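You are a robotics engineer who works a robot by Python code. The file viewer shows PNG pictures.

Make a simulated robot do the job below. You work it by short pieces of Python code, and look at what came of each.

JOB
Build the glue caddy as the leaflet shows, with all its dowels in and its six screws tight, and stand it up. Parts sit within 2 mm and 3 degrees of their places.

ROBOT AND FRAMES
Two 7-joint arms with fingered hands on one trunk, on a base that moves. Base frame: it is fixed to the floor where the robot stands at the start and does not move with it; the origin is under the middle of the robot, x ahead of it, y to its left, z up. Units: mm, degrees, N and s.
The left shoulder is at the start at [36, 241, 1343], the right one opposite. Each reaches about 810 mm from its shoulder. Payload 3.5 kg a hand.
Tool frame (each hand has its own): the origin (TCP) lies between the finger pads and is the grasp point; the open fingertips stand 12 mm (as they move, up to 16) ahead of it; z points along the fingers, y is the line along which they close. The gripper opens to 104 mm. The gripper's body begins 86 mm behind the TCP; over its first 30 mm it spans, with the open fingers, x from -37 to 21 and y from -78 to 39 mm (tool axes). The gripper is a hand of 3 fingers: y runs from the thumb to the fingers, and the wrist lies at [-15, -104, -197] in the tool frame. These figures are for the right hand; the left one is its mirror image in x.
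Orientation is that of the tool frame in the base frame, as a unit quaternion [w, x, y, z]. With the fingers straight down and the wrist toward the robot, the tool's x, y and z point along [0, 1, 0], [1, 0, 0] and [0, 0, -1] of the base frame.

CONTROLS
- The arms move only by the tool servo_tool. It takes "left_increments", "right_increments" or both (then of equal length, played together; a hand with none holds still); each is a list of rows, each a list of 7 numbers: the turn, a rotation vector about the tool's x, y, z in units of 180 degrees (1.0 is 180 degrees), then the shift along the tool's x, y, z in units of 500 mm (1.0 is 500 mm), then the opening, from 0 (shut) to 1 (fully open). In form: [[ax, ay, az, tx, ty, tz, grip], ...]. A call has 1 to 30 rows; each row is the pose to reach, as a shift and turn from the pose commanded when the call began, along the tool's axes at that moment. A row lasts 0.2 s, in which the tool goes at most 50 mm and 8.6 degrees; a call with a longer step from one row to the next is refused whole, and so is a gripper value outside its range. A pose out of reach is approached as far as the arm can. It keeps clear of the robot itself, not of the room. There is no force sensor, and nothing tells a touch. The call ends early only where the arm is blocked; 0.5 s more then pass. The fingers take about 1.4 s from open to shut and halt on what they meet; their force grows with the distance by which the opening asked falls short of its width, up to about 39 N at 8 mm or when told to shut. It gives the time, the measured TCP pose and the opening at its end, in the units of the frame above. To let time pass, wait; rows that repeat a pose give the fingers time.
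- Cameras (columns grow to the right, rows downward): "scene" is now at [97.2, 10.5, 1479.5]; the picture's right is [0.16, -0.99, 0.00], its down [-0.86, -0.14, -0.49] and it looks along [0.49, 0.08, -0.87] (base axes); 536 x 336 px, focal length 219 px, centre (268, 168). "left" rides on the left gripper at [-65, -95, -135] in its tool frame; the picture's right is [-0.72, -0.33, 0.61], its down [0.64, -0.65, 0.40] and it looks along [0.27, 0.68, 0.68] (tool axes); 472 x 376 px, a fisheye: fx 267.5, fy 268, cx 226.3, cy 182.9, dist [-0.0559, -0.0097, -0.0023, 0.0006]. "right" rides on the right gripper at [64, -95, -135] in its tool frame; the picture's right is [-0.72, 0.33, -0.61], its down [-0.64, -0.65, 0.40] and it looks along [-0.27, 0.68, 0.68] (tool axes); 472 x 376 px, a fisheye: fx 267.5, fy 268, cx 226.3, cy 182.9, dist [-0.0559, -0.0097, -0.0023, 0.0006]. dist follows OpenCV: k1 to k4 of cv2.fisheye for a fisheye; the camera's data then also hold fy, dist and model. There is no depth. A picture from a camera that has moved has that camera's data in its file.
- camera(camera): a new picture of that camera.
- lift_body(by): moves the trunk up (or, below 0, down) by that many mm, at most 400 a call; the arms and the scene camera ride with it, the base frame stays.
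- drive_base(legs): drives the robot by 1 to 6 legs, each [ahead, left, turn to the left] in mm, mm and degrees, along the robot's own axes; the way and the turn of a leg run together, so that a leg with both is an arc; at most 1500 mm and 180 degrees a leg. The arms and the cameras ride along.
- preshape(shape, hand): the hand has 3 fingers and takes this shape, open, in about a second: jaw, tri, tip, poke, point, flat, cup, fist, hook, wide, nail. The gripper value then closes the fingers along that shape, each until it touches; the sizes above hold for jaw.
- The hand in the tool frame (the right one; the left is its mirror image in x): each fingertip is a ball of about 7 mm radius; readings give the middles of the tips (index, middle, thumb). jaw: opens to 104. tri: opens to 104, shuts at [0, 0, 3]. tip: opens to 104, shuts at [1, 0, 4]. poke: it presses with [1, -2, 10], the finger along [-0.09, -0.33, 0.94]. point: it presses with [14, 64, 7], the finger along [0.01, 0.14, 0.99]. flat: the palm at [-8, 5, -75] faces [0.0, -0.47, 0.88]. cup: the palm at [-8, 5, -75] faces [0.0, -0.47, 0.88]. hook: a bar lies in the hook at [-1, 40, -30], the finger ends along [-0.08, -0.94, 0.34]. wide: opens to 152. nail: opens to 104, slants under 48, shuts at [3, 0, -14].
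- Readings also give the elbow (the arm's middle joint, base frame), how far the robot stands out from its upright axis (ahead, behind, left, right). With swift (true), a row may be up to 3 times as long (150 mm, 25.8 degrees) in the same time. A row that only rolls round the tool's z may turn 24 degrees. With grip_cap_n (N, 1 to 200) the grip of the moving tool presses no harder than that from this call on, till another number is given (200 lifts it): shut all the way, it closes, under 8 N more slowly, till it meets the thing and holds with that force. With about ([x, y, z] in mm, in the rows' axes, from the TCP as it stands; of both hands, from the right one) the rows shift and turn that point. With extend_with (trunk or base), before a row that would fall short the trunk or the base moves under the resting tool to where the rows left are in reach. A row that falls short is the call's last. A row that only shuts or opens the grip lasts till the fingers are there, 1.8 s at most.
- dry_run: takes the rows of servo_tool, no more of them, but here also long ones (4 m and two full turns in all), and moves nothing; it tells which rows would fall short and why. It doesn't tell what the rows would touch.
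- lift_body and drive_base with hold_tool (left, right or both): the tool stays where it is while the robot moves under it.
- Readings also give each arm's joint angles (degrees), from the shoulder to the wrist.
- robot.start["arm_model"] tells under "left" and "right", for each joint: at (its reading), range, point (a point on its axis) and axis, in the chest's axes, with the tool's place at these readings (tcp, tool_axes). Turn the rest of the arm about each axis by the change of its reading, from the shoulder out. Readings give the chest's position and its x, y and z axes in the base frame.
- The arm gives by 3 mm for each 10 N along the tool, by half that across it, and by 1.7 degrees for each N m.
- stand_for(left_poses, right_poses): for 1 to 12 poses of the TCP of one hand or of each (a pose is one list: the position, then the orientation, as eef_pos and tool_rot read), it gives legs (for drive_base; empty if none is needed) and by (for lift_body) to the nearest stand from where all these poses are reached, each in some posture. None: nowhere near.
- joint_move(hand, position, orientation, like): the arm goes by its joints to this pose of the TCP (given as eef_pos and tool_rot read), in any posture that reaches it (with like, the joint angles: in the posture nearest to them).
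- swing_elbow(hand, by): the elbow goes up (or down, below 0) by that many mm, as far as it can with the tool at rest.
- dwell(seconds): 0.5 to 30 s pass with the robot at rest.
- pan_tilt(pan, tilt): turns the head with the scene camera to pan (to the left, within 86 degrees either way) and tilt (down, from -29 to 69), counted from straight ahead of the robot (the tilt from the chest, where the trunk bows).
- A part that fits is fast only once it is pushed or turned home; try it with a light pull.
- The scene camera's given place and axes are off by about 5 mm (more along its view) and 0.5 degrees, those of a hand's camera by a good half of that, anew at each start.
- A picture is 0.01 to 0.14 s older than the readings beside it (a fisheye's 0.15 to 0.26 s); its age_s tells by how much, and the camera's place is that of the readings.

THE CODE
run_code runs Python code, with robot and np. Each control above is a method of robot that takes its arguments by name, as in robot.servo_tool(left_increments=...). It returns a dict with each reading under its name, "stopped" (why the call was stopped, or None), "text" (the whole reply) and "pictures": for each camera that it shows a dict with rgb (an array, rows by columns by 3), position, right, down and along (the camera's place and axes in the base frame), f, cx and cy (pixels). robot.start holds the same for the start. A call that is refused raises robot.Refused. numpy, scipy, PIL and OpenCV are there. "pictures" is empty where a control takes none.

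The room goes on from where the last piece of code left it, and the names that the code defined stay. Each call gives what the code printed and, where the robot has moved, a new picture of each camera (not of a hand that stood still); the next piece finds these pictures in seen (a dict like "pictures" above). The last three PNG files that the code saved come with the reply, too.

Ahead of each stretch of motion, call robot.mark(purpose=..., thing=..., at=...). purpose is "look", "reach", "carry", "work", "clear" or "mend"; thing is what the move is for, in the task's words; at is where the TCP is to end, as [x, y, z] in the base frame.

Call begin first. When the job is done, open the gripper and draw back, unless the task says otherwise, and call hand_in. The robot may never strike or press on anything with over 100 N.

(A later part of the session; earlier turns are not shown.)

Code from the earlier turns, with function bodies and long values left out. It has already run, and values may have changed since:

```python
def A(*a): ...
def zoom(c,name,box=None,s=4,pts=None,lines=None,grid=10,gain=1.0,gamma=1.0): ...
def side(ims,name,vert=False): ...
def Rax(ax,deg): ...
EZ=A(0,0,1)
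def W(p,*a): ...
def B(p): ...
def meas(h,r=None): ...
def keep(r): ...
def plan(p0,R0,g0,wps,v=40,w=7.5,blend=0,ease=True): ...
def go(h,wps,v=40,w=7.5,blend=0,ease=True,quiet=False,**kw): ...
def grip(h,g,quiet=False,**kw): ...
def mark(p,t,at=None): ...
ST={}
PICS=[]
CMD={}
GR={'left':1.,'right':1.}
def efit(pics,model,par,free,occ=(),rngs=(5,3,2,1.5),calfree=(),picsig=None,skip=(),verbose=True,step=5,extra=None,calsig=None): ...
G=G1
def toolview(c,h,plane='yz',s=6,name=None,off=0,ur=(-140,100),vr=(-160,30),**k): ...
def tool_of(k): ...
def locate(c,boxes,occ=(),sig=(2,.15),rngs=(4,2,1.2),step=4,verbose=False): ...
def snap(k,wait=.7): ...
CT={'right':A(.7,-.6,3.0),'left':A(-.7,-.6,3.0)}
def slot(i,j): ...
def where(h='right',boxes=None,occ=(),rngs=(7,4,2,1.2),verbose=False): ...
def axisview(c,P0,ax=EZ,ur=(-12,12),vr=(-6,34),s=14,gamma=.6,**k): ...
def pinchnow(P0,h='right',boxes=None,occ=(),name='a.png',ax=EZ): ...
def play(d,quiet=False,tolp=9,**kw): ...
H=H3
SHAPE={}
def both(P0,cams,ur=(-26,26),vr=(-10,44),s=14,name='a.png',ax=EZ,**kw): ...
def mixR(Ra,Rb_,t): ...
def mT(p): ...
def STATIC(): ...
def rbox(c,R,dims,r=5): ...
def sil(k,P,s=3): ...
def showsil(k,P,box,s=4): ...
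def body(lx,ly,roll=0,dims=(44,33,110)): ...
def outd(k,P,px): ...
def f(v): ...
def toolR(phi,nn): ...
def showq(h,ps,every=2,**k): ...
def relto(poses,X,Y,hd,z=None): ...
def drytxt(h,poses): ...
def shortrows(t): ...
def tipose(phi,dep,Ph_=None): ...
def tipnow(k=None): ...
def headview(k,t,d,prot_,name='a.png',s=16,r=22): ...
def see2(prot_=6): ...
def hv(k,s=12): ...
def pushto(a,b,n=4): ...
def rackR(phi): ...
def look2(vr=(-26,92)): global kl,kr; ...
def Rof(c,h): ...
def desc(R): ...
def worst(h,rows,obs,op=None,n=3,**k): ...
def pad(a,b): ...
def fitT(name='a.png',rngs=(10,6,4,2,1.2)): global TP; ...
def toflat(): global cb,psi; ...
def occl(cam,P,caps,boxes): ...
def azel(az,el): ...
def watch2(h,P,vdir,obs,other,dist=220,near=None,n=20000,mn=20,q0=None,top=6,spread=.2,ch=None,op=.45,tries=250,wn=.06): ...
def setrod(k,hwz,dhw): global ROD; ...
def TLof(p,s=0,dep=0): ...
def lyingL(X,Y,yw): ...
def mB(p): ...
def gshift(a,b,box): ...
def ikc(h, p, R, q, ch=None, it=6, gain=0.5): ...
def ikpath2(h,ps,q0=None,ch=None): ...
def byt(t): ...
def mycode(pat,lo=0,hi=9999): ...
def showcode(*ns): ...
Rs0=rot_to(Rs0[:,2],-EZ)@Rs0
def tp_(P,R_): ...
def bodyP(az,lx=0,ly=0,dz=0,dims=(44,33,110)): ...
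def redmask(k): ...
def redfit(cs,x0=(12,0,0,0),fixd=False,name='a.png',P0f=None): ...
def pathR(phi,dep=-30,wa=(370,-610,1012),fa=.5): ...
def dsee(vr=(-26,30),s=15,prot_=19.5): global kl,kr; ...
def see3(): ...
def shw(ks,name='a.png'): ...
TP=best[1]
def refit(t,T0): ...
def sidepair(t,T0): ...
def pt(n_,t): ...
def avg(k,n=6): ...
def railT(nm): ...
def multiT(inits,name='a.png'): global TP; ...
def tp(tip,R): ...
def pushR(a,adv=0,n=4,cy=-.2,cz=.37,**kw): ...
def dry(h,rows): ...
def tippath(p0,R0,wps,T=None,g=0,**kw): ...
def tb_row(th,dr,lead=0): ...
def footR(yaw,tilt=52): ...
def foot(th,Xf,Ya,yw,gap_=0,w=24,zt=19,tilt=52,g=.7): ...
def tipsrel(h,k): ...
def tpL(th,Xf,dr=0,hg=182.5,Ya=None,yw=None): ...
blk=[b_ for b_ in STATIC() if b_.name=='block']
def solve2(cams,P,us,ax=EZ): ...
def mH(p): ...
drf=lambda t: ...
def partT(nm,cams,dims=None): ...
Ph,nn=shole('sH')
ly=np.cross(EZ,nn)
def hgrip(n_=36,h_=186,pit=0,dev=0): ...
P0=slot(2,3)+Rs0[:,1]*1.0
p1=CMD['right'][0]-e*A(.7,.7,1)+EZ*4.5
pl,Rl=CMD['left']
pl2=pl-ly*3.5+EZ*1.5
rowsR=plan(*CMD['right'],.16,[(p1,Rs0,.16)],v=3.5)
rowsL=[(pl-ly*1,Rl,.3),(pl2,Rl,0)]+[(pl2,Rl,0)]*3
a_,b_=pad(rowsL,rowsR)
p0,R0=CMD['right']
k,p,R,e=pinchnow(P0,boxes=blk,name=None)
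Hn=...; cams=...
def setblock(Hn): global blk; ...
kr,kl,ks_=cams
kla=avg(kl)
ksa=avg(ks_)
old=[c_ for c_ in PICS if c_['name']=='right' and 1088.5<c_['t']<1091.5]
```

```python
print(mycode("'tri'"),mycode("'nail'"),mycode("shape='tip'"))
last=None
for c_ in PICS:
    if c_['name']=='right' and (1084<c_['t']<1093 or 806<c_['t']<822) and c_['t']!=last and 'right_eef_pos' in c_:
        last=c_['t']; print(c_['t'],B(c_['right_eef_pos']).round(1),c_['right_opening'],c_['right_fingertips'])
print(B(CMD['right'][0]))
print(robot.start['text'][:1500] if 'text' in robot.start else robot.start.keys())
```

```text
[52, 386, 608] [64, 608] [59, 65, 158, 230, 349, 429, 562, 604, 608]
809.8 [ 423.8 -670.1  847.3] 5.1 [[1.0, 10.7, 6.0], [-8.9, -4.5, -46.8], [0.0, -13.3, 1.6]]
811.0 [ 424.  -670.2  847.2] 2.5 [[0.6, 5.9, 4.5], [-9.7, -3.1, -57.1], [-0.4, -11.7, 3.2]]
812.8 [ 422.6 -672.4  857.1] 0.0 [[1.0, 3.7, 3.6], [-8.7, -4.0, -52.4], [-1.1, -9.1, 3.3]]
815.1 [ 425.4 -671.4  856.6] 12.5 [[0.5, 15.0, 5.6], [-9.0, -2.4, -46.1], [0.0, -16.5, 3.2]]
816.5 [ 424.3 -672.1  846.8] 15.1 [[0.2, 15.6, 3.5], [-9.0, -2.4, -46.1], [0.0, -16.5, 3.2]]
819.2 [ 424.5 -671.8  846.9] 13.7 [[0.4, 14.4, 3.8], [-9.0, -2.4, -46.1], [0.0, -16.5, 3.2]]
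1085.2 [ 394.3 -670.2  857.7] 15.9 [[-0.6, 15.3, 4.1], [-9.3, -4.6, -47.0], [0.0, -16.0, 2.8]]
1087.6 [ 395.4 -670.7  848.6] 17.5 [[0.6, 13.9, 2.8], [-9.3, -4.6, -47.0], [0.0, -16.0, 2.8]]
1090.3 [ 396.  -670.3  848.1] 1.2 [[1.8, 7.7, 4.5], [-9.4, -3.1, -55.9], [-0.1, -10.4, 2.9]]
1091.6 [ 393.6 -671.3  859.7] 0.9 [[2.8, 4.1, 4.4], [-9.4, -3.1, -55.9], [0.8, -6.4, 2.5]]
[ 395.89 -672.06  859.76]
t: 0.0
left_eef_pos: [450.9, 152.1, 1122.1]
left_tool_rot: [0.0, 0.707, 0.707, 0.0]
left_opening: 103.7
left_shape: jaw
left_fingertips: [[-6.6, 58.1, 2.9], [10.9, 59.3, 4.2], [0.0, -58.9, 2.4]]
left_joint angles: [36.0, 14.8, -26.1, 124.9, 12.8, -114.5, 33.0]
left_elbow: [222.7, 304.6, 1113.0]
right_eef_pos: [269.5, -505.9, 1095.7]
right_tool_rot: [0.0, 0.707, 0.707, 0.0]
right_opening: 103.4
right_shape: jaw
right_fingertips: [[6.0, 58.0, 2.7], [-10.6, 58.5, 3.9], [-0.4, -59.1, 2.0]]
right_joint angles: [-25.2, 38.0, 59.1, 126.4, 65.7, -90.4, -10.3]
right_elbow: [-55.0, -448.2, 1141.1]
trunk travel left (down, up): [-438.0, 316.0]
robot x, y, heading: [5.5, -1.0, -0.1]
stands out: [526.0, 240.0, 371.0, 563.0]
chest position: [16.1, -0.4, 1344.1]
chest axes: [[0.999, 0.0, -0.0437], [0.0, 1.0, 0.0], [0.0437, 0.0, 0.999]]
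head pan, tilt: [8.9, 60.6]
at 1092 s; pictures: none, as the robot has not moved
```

```python
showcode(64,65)
for c_ in PICS:
    if c_['name']=='right' and c_.get('right_shape')=='nail': print(c_['t'],c_['right_opening'],c_['right_fingertips'])
last=None
for c_ in PICS:
    if c_['name']=='right' and (819<c_['t']<832) and c_['t']!=last and 'right_eef_pos' in c_:
        last=c_['t']; print(c_['t'],B(c_['right_eef_pos']).round(1),c_['right_opening'],c_['right_fingertips'])
last=None
for i,c_ in enumerate(PICS):
    if c_['name']=='right' and 60<c_['t']<135 and c_['t']!=last and 'right_eef_pos' in c_:
        last=c_['t']; print(i,c_['t'],B(c_['right_eef_pos']).round(0),c_['right_opening'],c_['right_fingertips'])
```

```text
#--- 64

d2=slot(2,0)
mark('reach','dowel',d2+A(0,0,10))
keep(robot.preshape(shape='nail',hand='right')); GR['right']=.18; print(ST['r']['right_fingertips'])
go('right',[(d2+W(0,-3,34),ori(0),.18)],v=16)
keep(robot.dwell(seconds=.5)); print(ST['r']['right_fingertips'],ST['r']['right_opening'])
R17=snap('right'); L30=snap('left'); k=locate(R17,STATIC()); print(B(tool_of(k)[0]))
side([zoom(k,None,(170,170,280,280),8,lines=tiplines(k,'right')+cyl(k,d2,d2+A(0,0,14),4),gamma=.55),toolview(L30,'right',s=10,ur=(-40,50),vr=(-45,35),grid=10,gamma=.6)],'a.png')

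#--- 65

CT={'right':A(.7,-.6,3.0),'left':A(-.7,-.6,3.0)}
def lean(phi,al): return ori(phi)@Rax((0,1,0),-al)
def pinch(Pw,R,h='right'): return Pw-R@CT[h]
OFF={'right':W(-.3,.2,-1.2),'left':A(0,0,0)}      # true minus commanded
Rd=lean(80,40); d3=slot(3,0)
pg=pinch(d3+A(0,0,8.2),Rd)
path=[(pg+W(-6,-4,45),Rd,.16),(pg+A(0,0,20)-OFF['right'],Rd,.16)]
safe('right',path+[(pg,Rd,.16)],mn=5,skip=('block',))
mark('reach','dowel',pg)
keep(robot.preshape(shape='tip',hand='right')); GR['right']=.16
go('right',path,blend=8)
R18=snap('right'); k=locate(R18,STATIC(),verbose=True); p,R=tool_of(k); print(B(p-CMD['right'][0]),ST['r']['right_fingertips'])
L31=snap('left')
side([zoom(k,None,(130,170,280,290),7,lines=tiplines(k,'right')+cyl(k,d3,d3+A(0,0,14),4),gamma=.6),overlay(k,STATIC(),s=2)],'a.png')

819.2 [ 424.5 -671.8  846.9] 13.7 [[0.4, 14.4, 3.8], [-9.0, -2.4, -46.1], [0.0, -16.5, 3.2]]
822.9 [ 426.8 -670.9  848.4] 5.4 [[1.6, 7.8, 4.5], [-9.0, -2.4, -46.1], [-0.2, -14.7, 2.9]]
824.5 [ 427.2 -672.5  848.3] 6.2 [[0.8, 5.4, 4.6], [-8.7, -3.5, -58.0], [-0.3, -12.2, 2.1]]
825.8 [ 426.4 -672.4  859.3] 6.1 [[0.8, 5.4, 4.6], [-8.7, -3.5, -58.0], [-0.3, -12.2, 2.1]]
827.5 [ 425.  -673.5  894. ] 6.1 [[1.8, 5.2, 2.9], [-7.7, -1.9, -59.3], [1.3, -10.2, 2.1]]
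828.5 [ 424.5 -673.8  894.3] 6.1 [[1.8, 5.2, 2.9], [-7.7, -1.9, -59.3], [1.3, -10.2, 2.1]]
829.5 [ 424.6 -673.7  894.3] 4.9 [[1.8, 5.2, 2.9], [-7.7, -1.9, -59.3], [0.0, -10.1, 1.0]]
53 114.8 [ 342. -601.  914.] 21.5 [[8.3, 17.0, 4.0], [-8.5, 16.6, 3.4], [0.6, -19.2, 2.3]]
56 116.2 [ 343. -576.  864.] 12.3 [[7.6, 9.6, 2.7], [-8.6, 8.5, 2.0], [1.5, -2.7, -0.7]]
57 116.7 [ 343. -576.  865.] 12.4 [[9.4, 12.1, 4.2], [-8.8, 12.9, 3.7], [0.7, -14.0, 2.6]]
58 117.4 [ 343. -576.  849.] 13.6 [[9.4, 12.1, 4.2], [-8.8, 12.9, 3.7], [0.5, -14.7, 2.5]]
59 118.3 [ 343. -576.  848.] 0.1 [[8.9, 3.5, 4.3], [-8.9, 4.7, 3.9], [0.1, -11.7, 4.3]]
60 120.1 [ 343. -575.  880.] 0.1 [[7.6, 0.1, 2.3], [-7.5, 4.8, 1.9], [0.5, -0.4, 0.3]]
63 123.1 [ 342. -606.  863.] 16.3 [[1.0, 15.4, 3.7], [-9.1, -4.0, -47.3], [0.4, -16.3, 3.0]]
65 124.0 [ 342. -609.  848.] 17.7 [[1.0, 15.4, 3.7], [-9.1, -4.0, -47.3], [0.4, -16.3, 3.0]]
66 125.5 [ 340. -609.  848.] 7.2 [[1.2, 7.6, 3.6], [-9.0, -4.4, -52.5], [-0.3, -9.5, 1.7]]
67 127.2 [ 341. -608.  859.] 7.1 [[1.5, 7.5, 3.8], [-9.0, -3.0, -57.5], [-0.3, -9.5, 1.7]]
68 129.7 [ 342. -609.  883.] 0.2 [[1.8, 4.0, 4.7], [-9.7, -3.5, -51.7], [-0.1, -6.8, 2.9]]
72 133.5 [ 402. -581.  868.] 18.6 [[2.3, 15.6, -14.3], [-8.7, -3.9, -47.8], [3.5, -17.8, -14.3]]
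at 1092 s; pictures: none, as the robot has not moved
```

```python
print([(i,c_['name'],c_['t']) for i,c_ in enumerate(PICS) if 132<c_['t']<135])
k72=PICS[72]; L30=PICS[73]
side([zoom(k72,None,(170,160,290,280),7,gamma=.55),toolview(L30,'right',s=10,ur=(-40,50),vr=(-45,35),grid=10,gamma=.6)],'a.png')
```

```text
[(72, 'right', 133.5), (73, 'left', 133.5)]
at 1092 s; pictures: a.png
```

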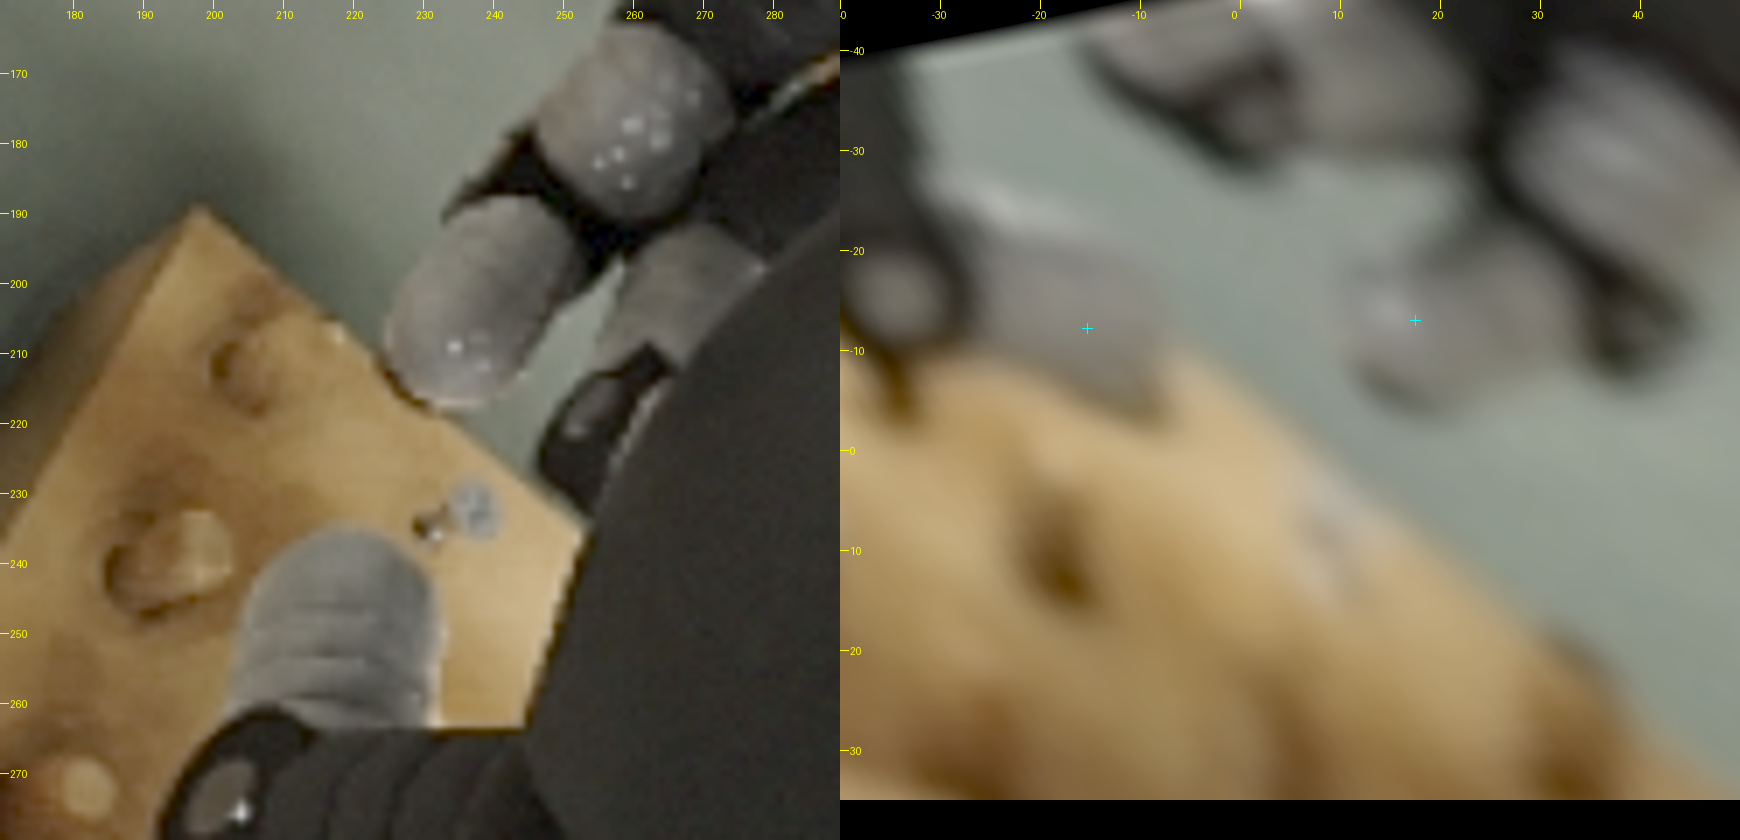

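```python
Rs1=Rs0@Rax((1,0,0),-6)
P0=slot(2,3)+Rs0[:,1]*1.0
k,p,R=where('right',blk); off=(p-meas('right')[0])*A(1,1,0); print(B(off))
p0,R0=CMD['right']; p1=P0+EZ*15.5-Rs1@CT['right']-off
mark('mend','screw',p1-EZ*9)
play({'right':[(p0,R0,.14),(p0,R0,.14),((p0+p1)/2,mixR(R0,Rs1,.6),.14),(p1,Rs1,.14)]},quiet=True,grip_cap_n=6)
k,p,R,e=pinchnow(P0,boxes=blk)
def tipsblk(sl): return [B(p+R@t-sl).round(1) for t in A(ST['r']['right_fingertips'])[[0,2]]]
print(tipsblk(slot(2,3)))
```

```text
[0.08 0.42 0.  ]
pinch [-1.89  0.4  15.28] vis-cmd [-1.79  0.88 -0.23] tips [[-0.1, 14.2, 4.1], [0.3, -14.7, 3.3]] open 14.1
[array([ 1.6, 15.9, 15.5]), array([ -3.7, -12.5,  13.7])]
at 1094 s; pictures: scene, right, a.png
```

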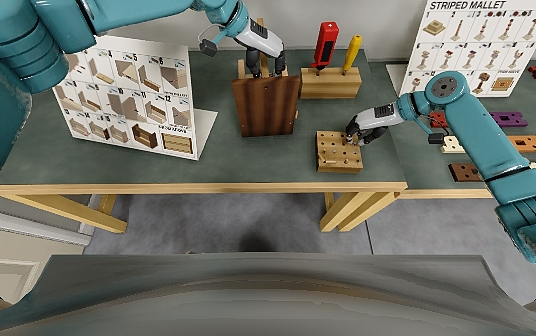

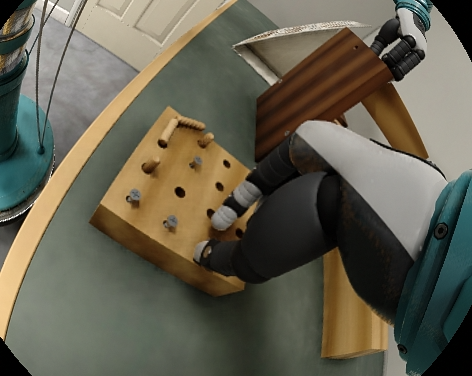

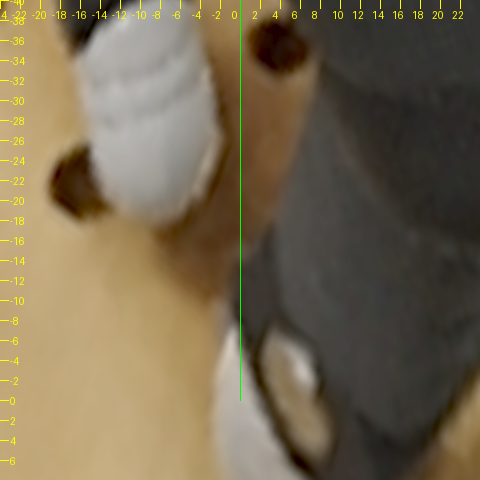

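```python
p0,R0=CMD['right']; p1=p0-e*A(.65,.65,1)+EZ*5.0
go('right',[(p1,R0,.14)],v=3.5,quiet=True)
k,p,R,e=pinchnow(P0,boxes=blk,name=None); print(tipsblk(slot(2,3)),B(meas('right')[0]))
if abs(B(e)[0])<.9:
    grip('right',0,grip_cap_n=6,quiet=True)
    play({'right':[(p1-EZ*1.5,R0,0),(p1-EZ*2.5,R0,0),(p1-EZ*2.5,R0,0)]},quiet=True)
    k,p,R,e=pinchnow(P0,boxes=blk,name=None); print(tipsblk(slot(2,3)),B(meas('right')[0]))
zoom(k,'a.png',box=(160,195,260,285),s=8,gamma=.7)
```

```text
pinch [0.33 0.92 9.42] vis-cmd [-0.82  1.63  4.2 ] tips [[-0.1, 14.2, 4.1], [0.5, -12.8, 1.9]] open 17.3
[array([ 3.8, 16.4,  9.8]), array([ -1.4, -10.2,   9.3])] [ 398.63 -670.17  848.5 ]
pinch [ 1.24 -0.26  9.92] vis-cmd [0.09 0.44 7.2 ] tips [[0.7, 6.2, 3.3], [1.6, -11.3, 2.8]] open 2.8
[array([ 2.6,  7.4, 10.3]), array([-1.3, -9.6,  9. ])] [ 398.4  -671.25  848.6 ]
at 1098 s; pictures: scene, right, a.png
```

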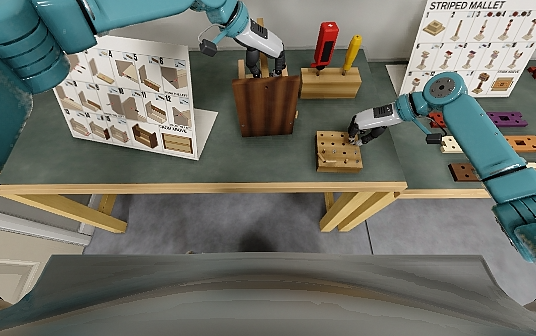

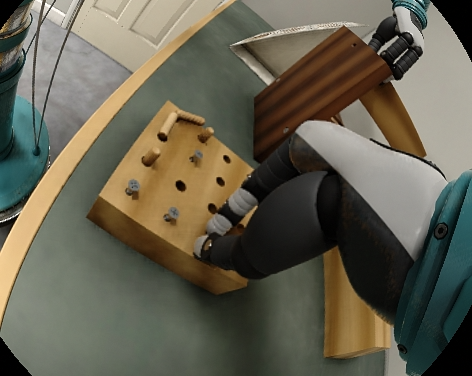

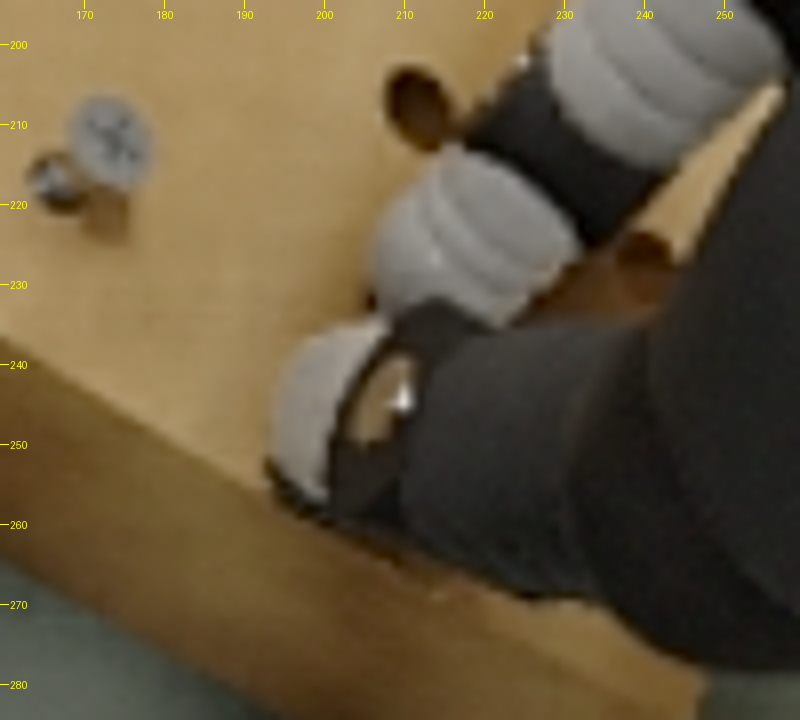

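```python
p0,R0=CMD['right']; pc_=p0+R0@CT['right']
p1=pc_+EZ*2.0+W(-.6,0,0)-W(0,0,0)-Rs0@CT['right']
play({'right':[(p0+EZ*3,R0,.11),(p1+EZ*1,mixR(R0,Rs0,.6),.11),(p1,Rs0,.11)]},quiet=True)
k,p,R,e=pinchnow(P0,boxes=blk,name=None); print(tipsblk(slot(2,3)),B(meas('right')[0]))
if abs(B(e)[0])<1.0:
    grip('right',0,grip_cap_n=6,quiet=True)
    play({'right':[(p1-EZ*1.5,Rs0,0),(p1-EZ*3,Rs0,0),(p1-EZ*3,Rs0,0)]},quiet=True,grip_cap_n=8)
    k,p,R,e=pinchnow(P0,boxes=blk,name=None); print(tipsblk(slot(2,3)),B(meas('right')[0]))
zoom(k,'a.png',box=(160,195,260,285),s=8,gamma=.7)
```

```text
pinch [0.89 1.58 8.55] vis-cmd [0.32 2.26 3.83] tips [[0.7, 9.5, 3.6], [1.8, -13.1, 3.2]] open 11.7
[array([ 2.8, 12.5,  8. ]), array([-2.2, -9.6,  8.3])] [ 397.93 -670.06  847.  ]
pinch [0.45 1.93 8.33] vis-cmd [-0.12  2.61  6.61] tips [[1.2, 5.8, 3.2], [-0.2, -11.3, 1.7]] open 6.7
[array([1.2, 9.3, 8.2]), array([-0.4, -7.8,  9.6])] [ 397.73 -669.05  847.4 ]
at 1101 s; pictures: scene, right, a.png
```

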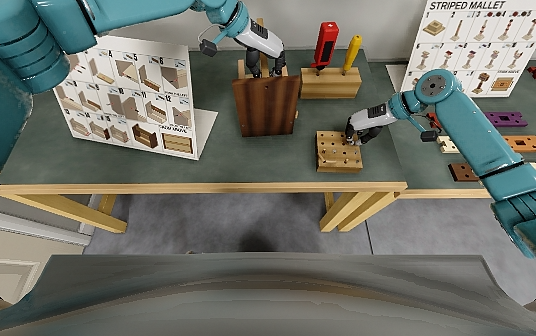

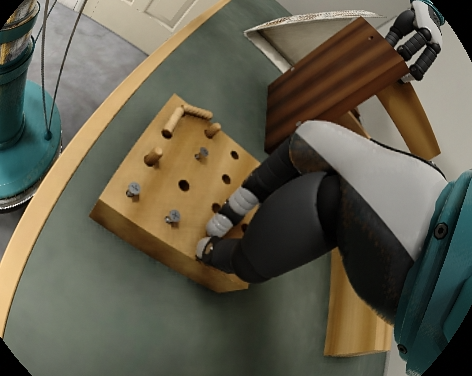

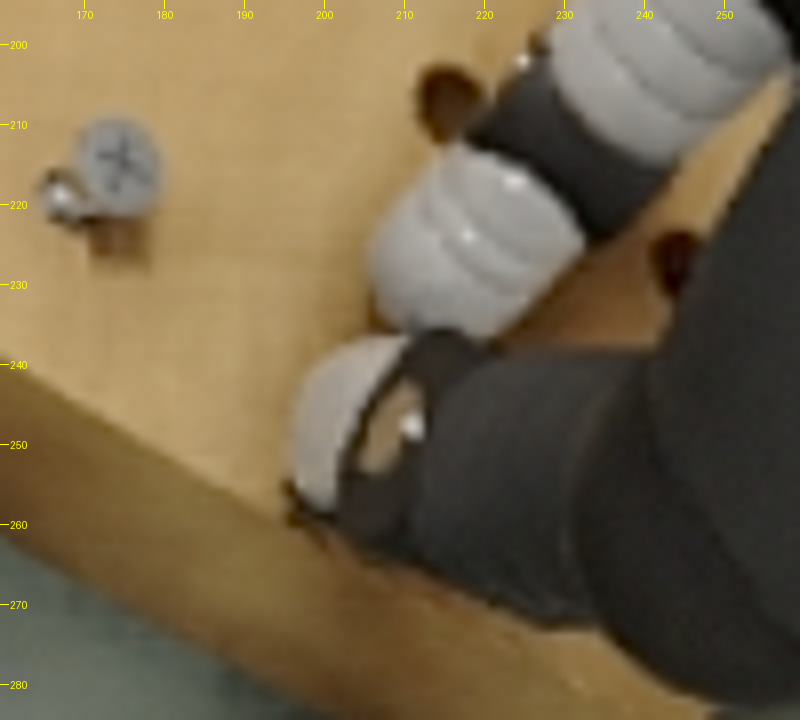

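```python
p0,R0=CMD['right']; ex=W(1,0,0)-W(0,0,0); ey=W(0,1,0)-W(0,0,0)
mark('carry','screw',Ph)
play({'right':[(p0+EZ*z+ex*x_+ey*x_*.7,R0,0) for z,x_ in ((2,.2),(4,.5),(6,.9),(8,1.2),(10.5,1.4),(13.5,1.5),(16.5,1.5))]},quiet=True)
k,p,R,e=pinchnow(P0,boxes=blk,name=None); print(tipsblk(slot(2,3)),B(meas('right')[0]))
zoom(k,'a.png',box=(160,195,260,285),s=8,gamma=.7)
```

```text
pinch [ 0.54  2.35 16.68] vis-cmd [-1.51  1.99 -1.54] tips [[1.5, 4.7, 2.8], [1.0, -10.2, 3.7]] open 2.3
[array([ 0.8,  8.7, 16.9]), array([-1.3, -6.1, 16. ])] [ 397.65 -668.61  857.  ]
at 1103 s; pictures: scene, right, a.png
```

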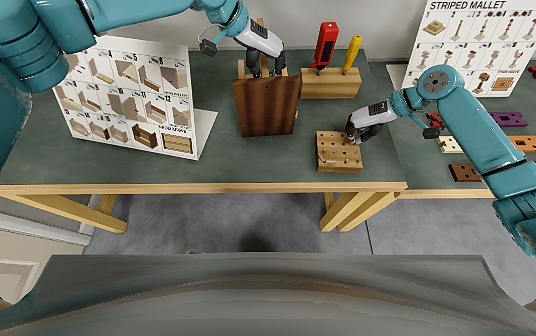

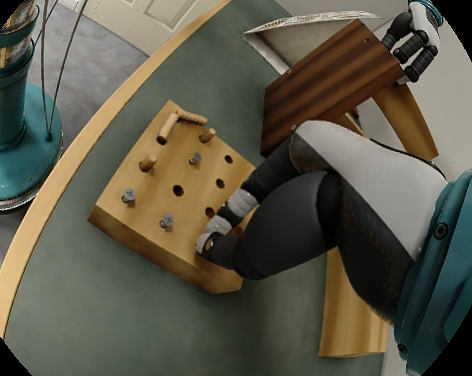

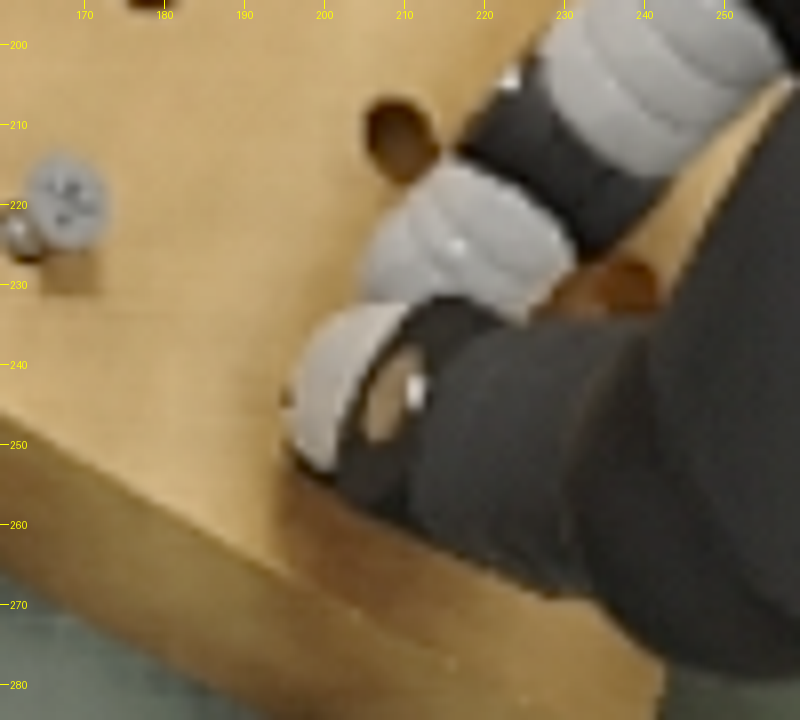

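```python
p0,R0=CMD['right']
play({'right':[(p0+EZ*z-ex*.3-ey*1.0,R0,0) for z in (4,9,14,18)]},quiet=True)
k,p,R,e=pinchnow(P0,boxes=blk,name=None); print(tipsblk(slot(2,3)))
cl=avg(locate(snap('left'),STATIC(),sig=(2.5,.3),rngs=(7,4,2,1.2)))
cs=avg(locate(snap('scene'),STATIC(),sig=(2.5,.3),rngs=(7,4,2,1.2)))
both(slot(2,3),(k,cl,cs),ur=(-20,20),vr=(-6,52),s=12,name='a.png',lines=[A([slot(2,3),slot(2,3)+EZ*4])])
```

```text
pinch [-0.09  0.23 35.19] vis-cmd [-1.84  0.87 -1.03] tips [[3.6, 2.6, 4.3], [0.3, -6.6, 3.5]] open 0.0
[array([-2.2,  4.9, 33.9]), array([-0.6, -4.8, 34.7])]
right u [-0.65 -0.76  0.  ] cam [ 84.24 -72.72 172.34]
left u [0.99 0.12 0.  ] cam [-41.13 337.87 280.93]
scene u [ 0.63 -0.77  0.  ] cam [334.4  272.72 536.5 ]
at 1104 s; pictures: scene, right, a.png
```

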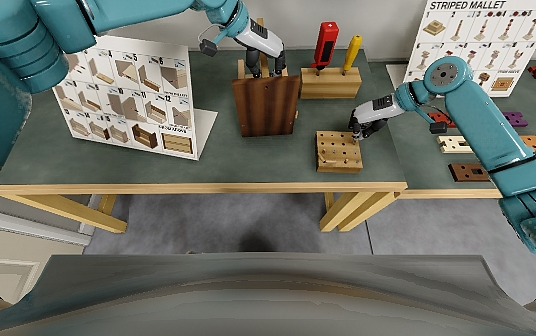

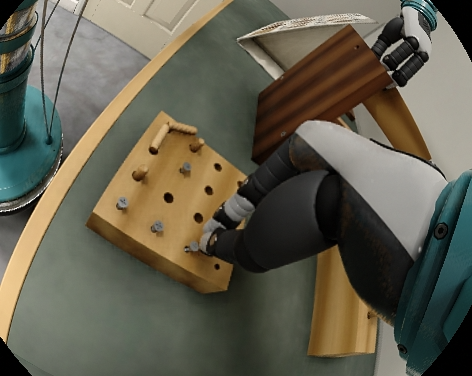

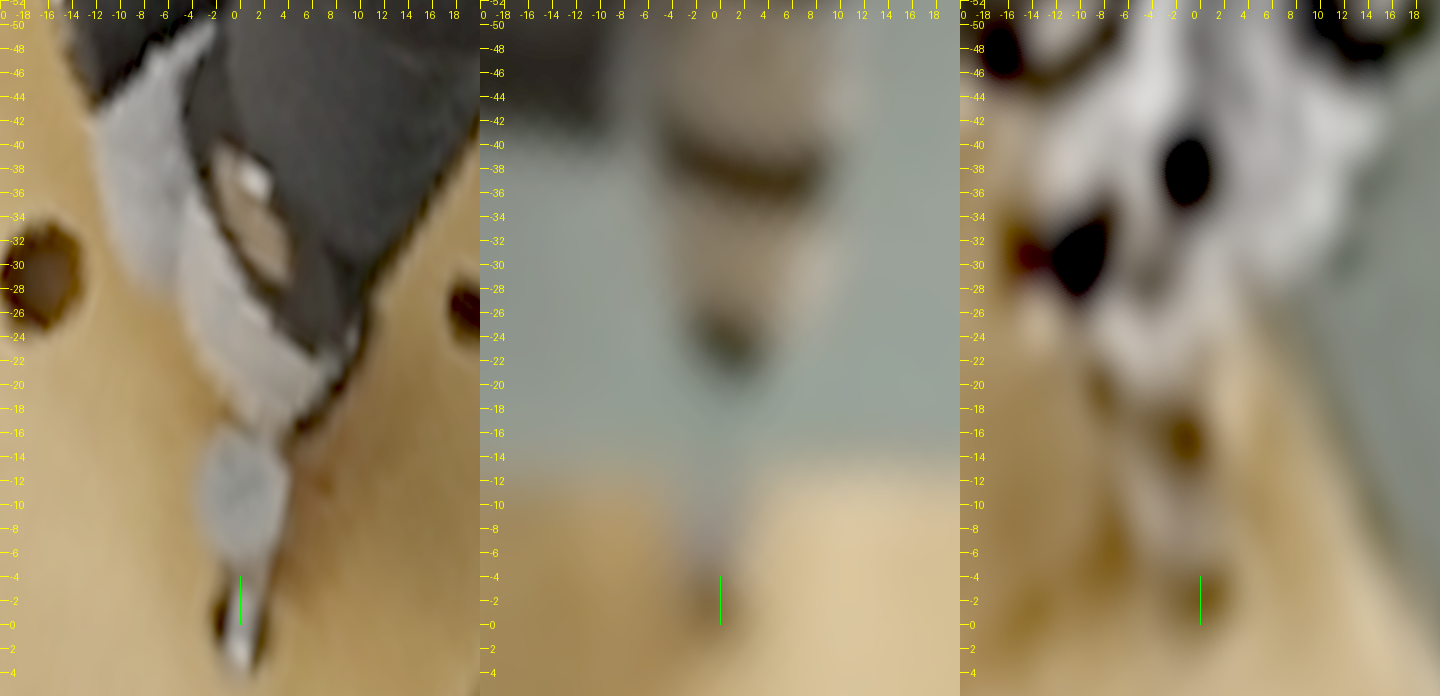

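```python
mark('mend','screw',slot(2,3))
keep(robot.preshape(shape='nail',hand='right')); GR['right']=1.0; SHAPE['right']='nail'; print(ST['r']['right_opening'],ST['r']['right_fingertips'])
Hn,_,cams=efit([snap('right'),snap('left'),snap('scene')],mT,TP,dict(kX=8,kY=8,ka=4,Xf=3,Ya=3,yw=2),rngs=(5,3,2,1.2),picsig=(1.5,.2),step=4); setblock(Hn)
CTn=A([3.,-.8,-14.]); CTt=CT['right'].copy(); CT['right']=CTn
P0=slot(2,3)
k,p,R=where('right',blk); off=(p-meas('right')[0])*A(1,1,0); print(B(off))
p0,R0=CMD['right']; p1=P0+EZ*24-Rs0@CTn-off
rows=[(p0,R0,g_) for g_ in (.7,.45,.25,.18)]+plan(p0,R0,.18,[(p1,Rs0,.18)],v=7)
play({'right':rows},quiet=True,grip_cap_n=5)
k,p,R,e=pinchnow(P0,boxes=blk,name=None); print(tipsblk(slot(2,3)),ST['r']['right_fingertips'])
cs=avg(locate(snap('scene'),STATIC(),sig=(2.5,.3),rngs=(7,4,2,1.2)))
side([zoom(k,None,(170,170,280,280),7,gamma=.7),axisview(cs,P0,EZ,ur=(-45,45),vr=(-10,70),s=9)[0]],'a.png')
```

```text
95.3 [[-0.7, 53.9, 4.2], [-9.5, -4.4, -47.7], [-0.2, -55.2, 1.7]]
kX=384.20(0.45) kY=-625.21(0.46) ka=-3.10(0.15) Xf=456.75(0.56) Ya=-419.75(0.43) yw=3.93(0.10)
resid [(1289, 311, 0.09), (1290, 390, 0.17), (1291, 238, 0.13)]
[0.08 1.32 0.  ]
pinch [-0.83  0.1  23.73] vis-cmd [-0.73  1.44 -0.26] tips [[2.0, 17.3, -13.3], [3.4, -17.4, -14.4]] open 18.5
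[array([ 3.3, 17.8, 23.1]), array([ -4.1, -16.2,  24.1])] [[2.0, 17.3, -13.3], [-8.5, -4.2, -47.4], [3.4, -17.4, -14.4]]
at 1111 s; pictures: scene, right, a.png
```

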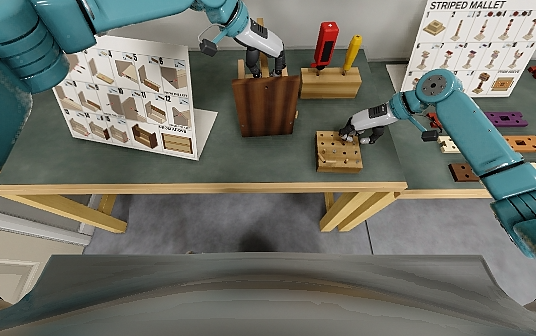

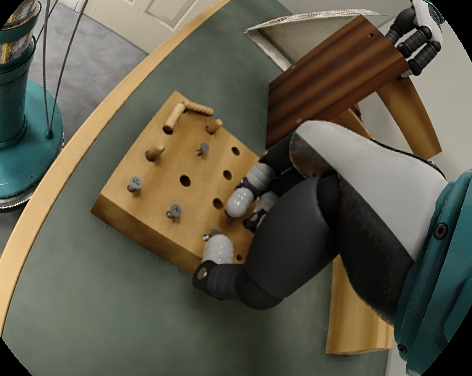

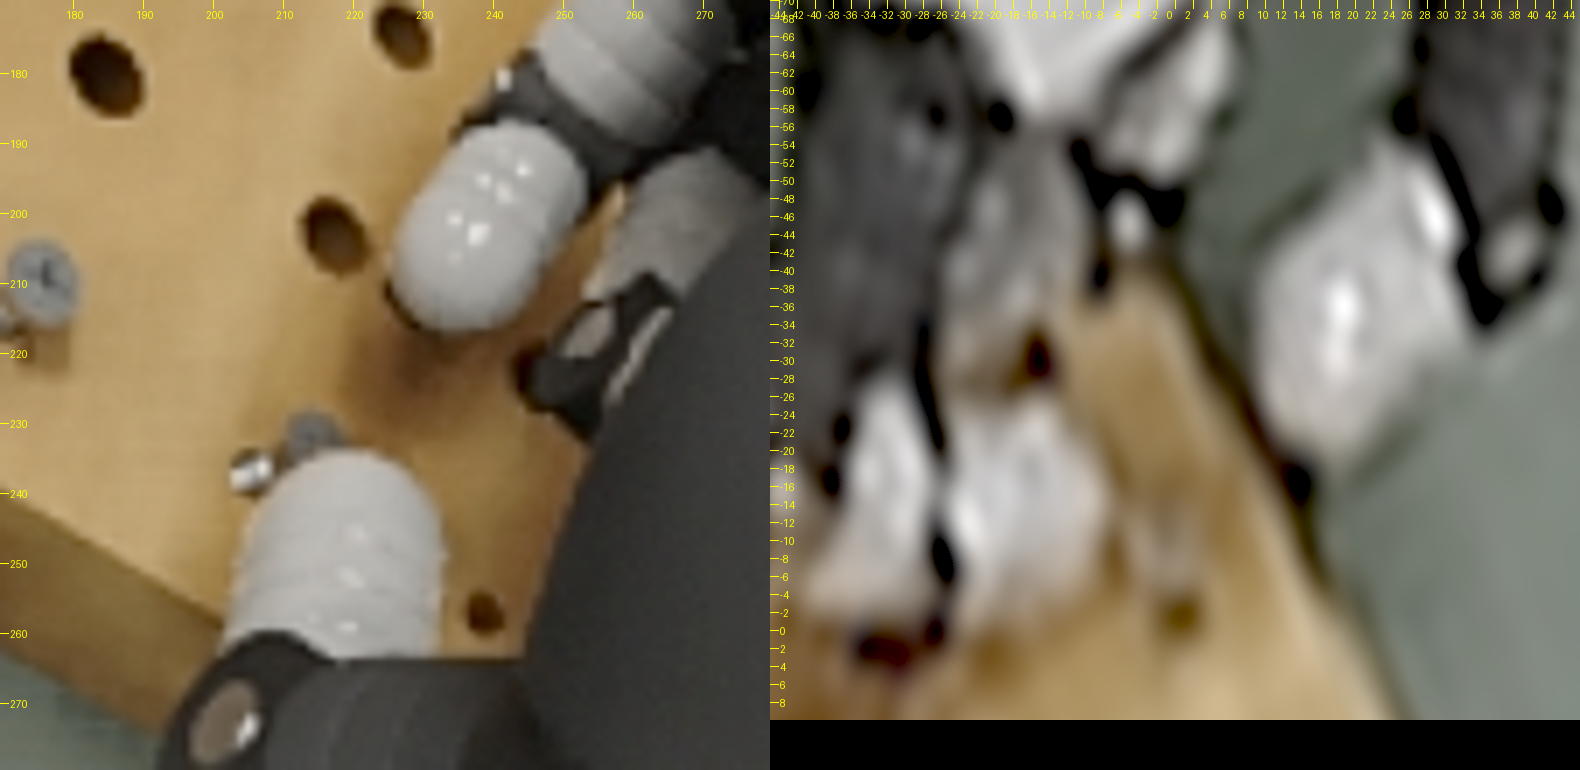

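```python
p0,R0=CMD['right']; p1=p0-e*A(.3,.3,1)+EZ*6.5
go('right',[(p1,R0,.18)],v=4,quiet=True)
k,p,R,e=pinchnow(P0,boxes=blk,name=None); print(tipsblk(slot(2,3)),B(meas('right')[0]),B(meas('right')[0]-p1))
zoom(k,'a.png',(170,170,280,280),7,gamma=.7)
```

```text
pinch [-0.66  1.01  6.46] vis-cmd [-0.8  2.4 -0.3] tips [[2.9, 15.4, -14.2], [3.4, -17.4, -14.4]] open 19.0
[array([ 2.3, 16.9,  6.7]), array([ -3.9, -15.3,   6.8])] [ 398.73 -670.2   827.8 ] [-1.28  1.83 -0.57]
at 1113 s; pictures: scene, right, a.png
```

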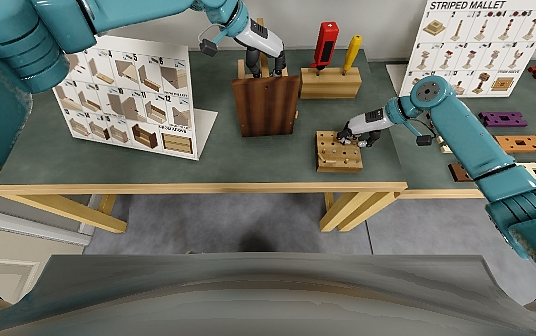

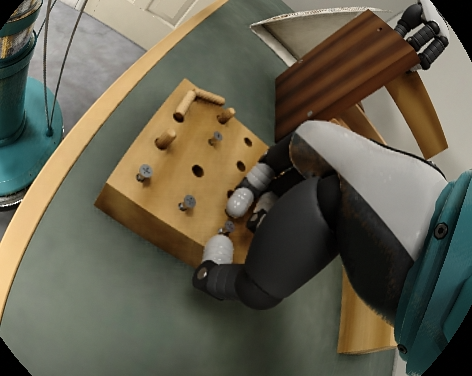

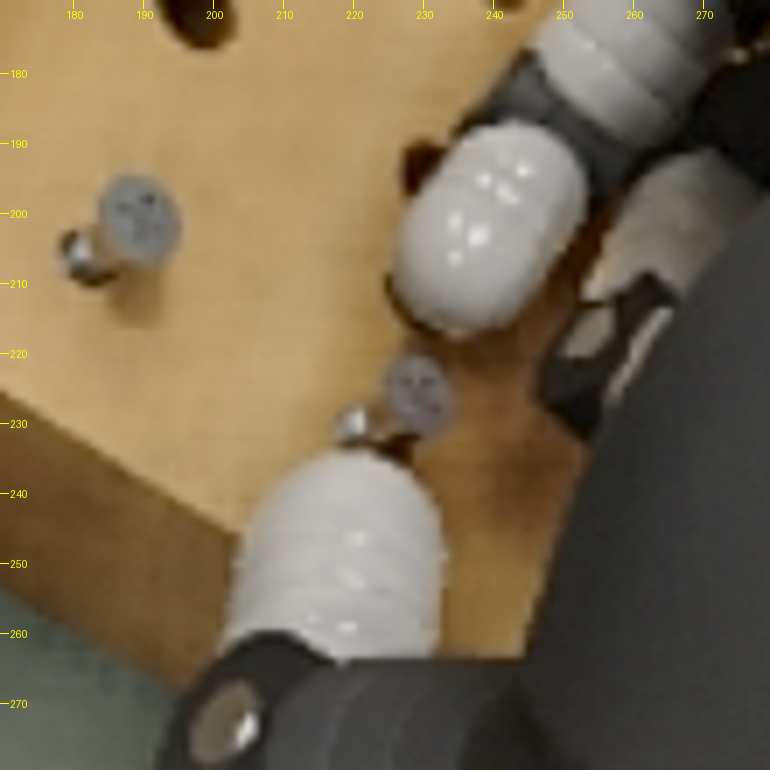

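```python
p0,R0=CMD['right']; p1=p0-EZ*3.2+ex*.6-ey*.6
play({'right':[((p0+p1)/2,R0,.18),(p1,R0,.18)]},quiet=True)
k,p,R,e=pinchnow(P0,boxes=blk,name=None); print(tipsblk(slot(2,3)),B(meas('right')[0]-p1))
grip('right',0,grip_cap_n=5,quiet=True)
k,p,R,e=pinchnow(P0,boxes=blk,name=None); print(tipsblk(slot(2,3)),B(meas('right')[0]-p1))
zoom(k,'a.png',(170,170,280,280),7,gamma=.7)
```

```text
pinch [-0.15  0.94  6.14] vis-cmd [-0.9   2.96  2.58] tips [[2.9, 15.4, -14.2], [3.4, -17.4, -14.4]] open 19.4
[array([ 2.8, 16.9,  6.4]), array([ -3.4, -15.3,   6.5])] [0.39 0.99 3.33]
pinch [1.09 2.14 6.12] vis-cmd [0.38 4.2  2.57] tips [[2.8, 11.0, -13.9], [3.5, -12.9, -15.0]] open 12.6
[array([ 3.3, 13.7,  6.1]), array([-1.5, -9.7,  7. ])] [0.11 2.75 3.13]
at 1115 s; pictures: scene, right, a.png
```

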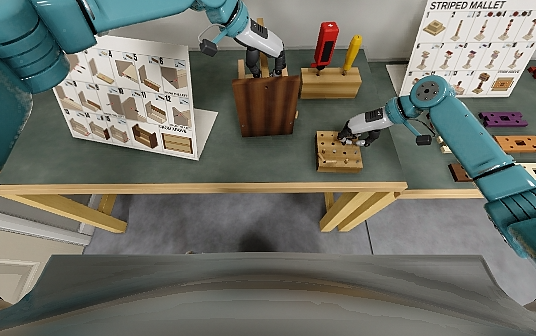

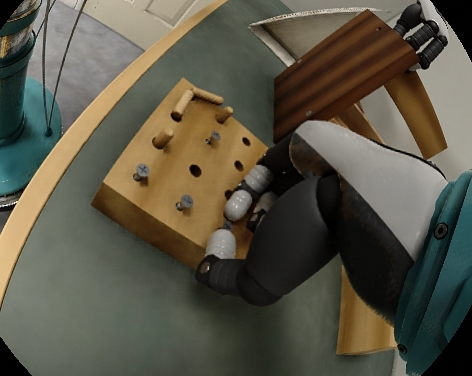

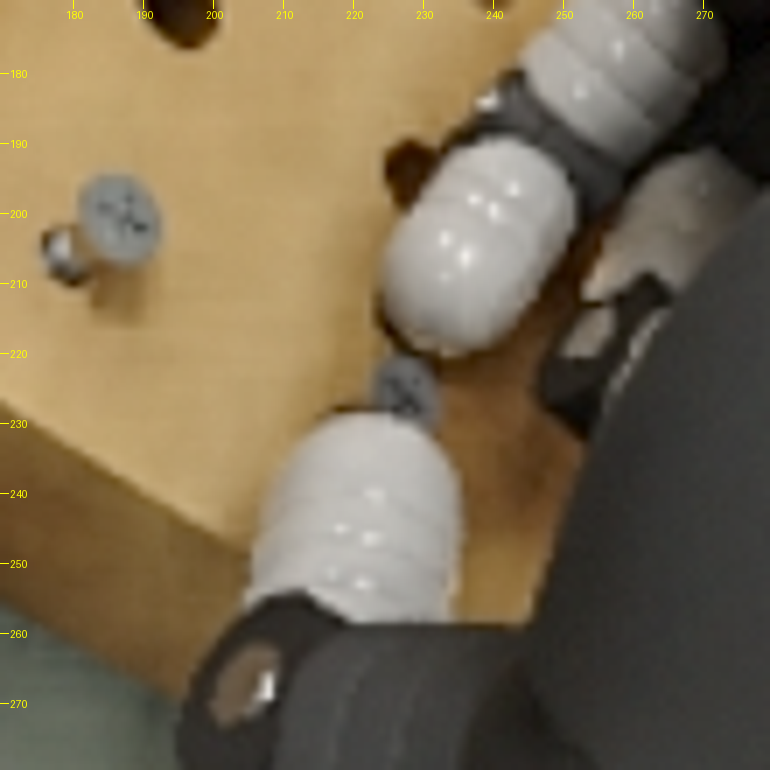

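```python
p0,R0=CMD['right']; p1=p0+EZ*2.3-ey*.8
play({'right':[(p1,R0,0)]*5},quiet=True,grip_cap_n=6)
k,p,R,e=pinchnow(P0,boxes=blk,name=None); print(tipsblk(slot(2,3)),B(meas('right')[0]-p1))
zoom(k,'a.png',(170,170,280,280),7,gamma=.7)
```

```text
pinch [1.09 0.57 5.71] vis-cmd [ 0.34  3.37 -0.15] tips [[5.0, 4.0, -15.4], [3.3, -11.6, -16.2]] open 2.5
[array([-0.1,  5.6,  7.1]), array([ -1.1, -10. ,   7.9])] [0.18 1.12 0.63]
at 1116 s; pictures: scene, right, a.png
```

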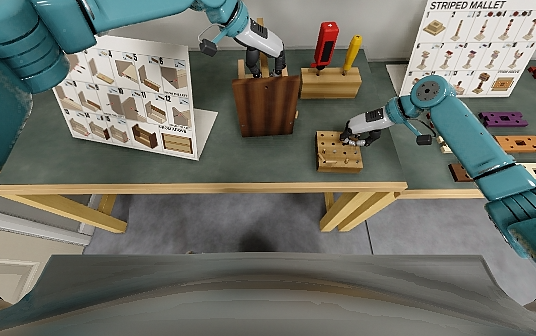

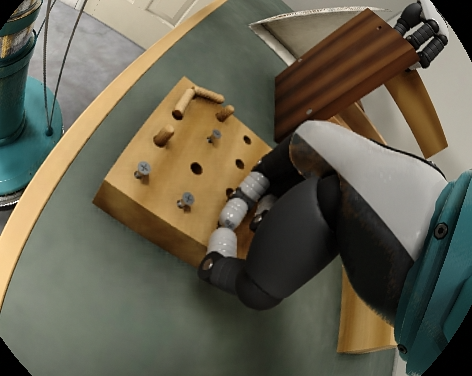

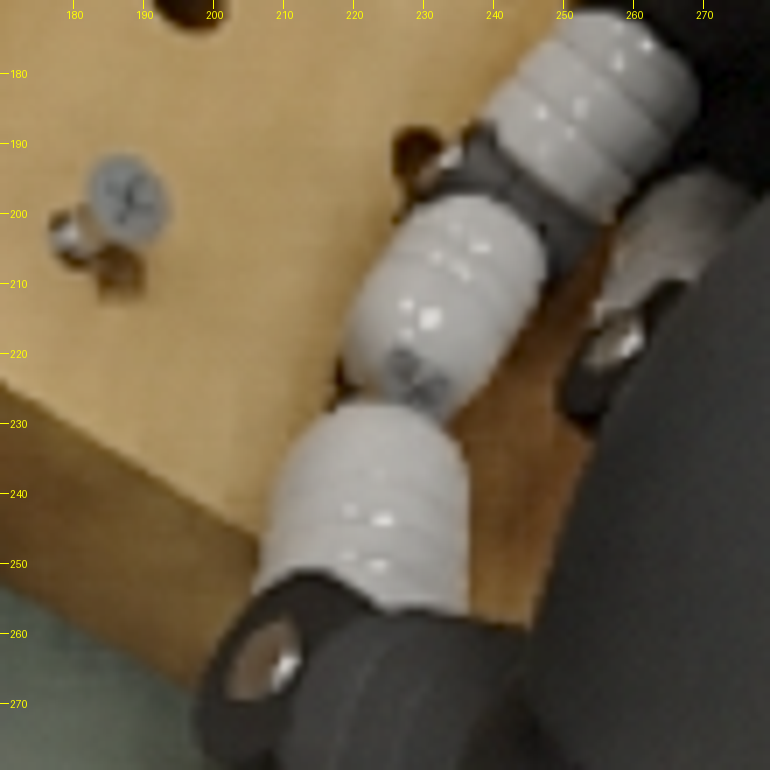

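```python
p0,R0=CMD['right']
mark('carry','screw',Ph)
play({'right':[(p0+EZ*z+ex*x_-ey*x_*.4,R0,0) for z,x_ in ((3,.3),(7,.8),(12,1),(18,1))]},quiet=True)
k,p,R,e=pinchnow(P0,boxes=blk,name=None); print(tipsblk(slot(2,3)),B(meas('right')[0]-CMD['right'][0]))
zoom(k,'a.png',(170,170,280,280),7,gamma=.7)
```

```text
pinch [ 1.96  0.83 22.54] vis-cmd [ 0.27  4.02 -1.31] tips [[5.3, 4.9, -14.4], [2.9, -11.9, -15.1]] open 1.0
[array([ 0.6,  6.8, 22.9]), array([  0.3, -10.1,  23.6])] [-2.69 -0.09 -0.47]
at 1118 s; pictures: scene, right, a.png
```

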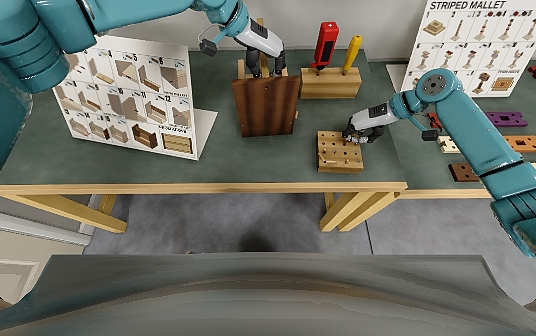

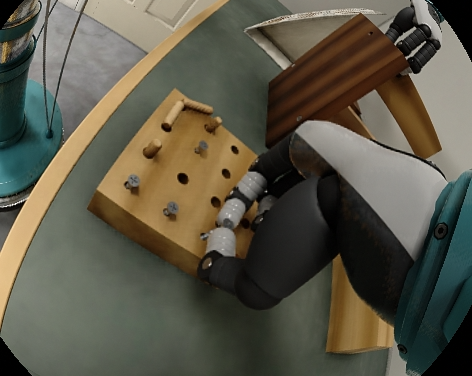

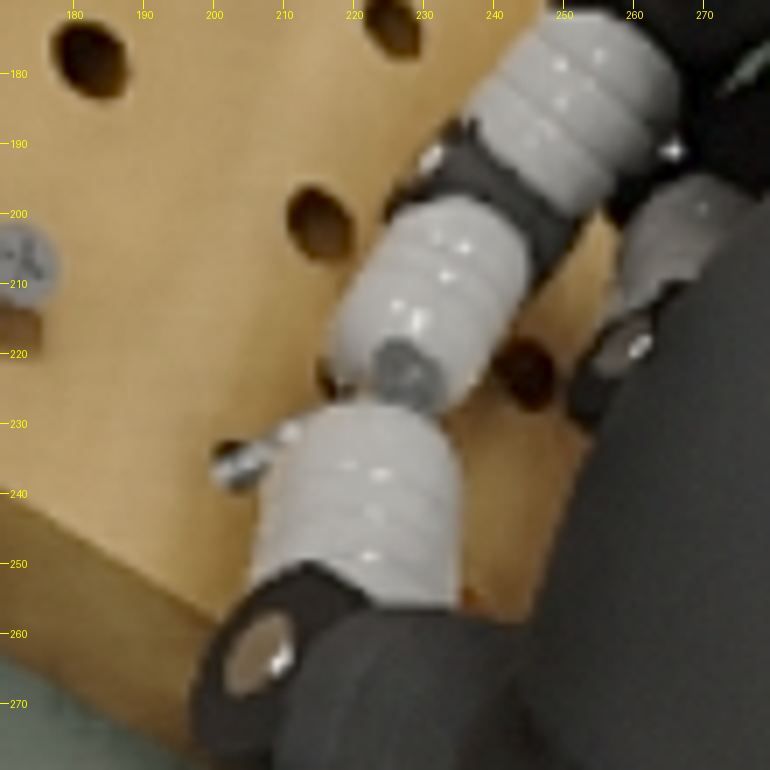

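```python
p0,R0=CMD['right']
play({'right':[(p0+EZ*z,R0,0) for z in (5,12,19,25,29)]},quiet=True)
Hn,_,cams=efit([snap('right'),snap('left'),snap('scene')],mT,TP,dict(kX=8,kY=8,ka=4,Xf=3,Ya=3,yw=2),rngs=(5,3,2,1.2),picsig=(1.5,.2),step=4); setblock(Hn)
k,cl,cs=[avg(c_,4) for c_ in cams]; p,R=tool_of(k); print(ST['r']['right_fingertips'],ST['r']['right_opening'])
Pc=p+R@A(3.8,-2.2,-14.); Pb=Pc-EZ*37
both(Pb,(k,cl,cs),ur=(-14,14),vr=(-12,52),s=13,name='a.png',lines=[A([Pb,Pb+EZ*4]),A([Pc,Pc+EZ*4])])
zoom(k,'b.png',(170,190,260,280),8,gamma=.7)
```

```text
kX=383.20(0.46) kY=-627.26(0.45) ka=-3.91(0.14) Xf=456.57(0.56) Ya=-419.49(0.42) yw=3.86(0.10)
resid [(1306, 330, 0.09), (1307, 394, 0.18), (1308, 239, 0.13)]
[[4.9, 3.1, -14.2], [-7.9, -4.2, -53.3], [2.9, -11.9, -15.1]] 0.0
right u [-0.67 -0.74  0.  ] cam [ 81.12 -73.24 157.02]
left u [0.99 0.13 0.  ] cam [-42.99 339.74 268.45]
scene u [ 0.64 -0.77  0.  ] cam [332.78 274.16 523.7 ]
at 1120 s; pictures: scene, right, a.png, b.png
```

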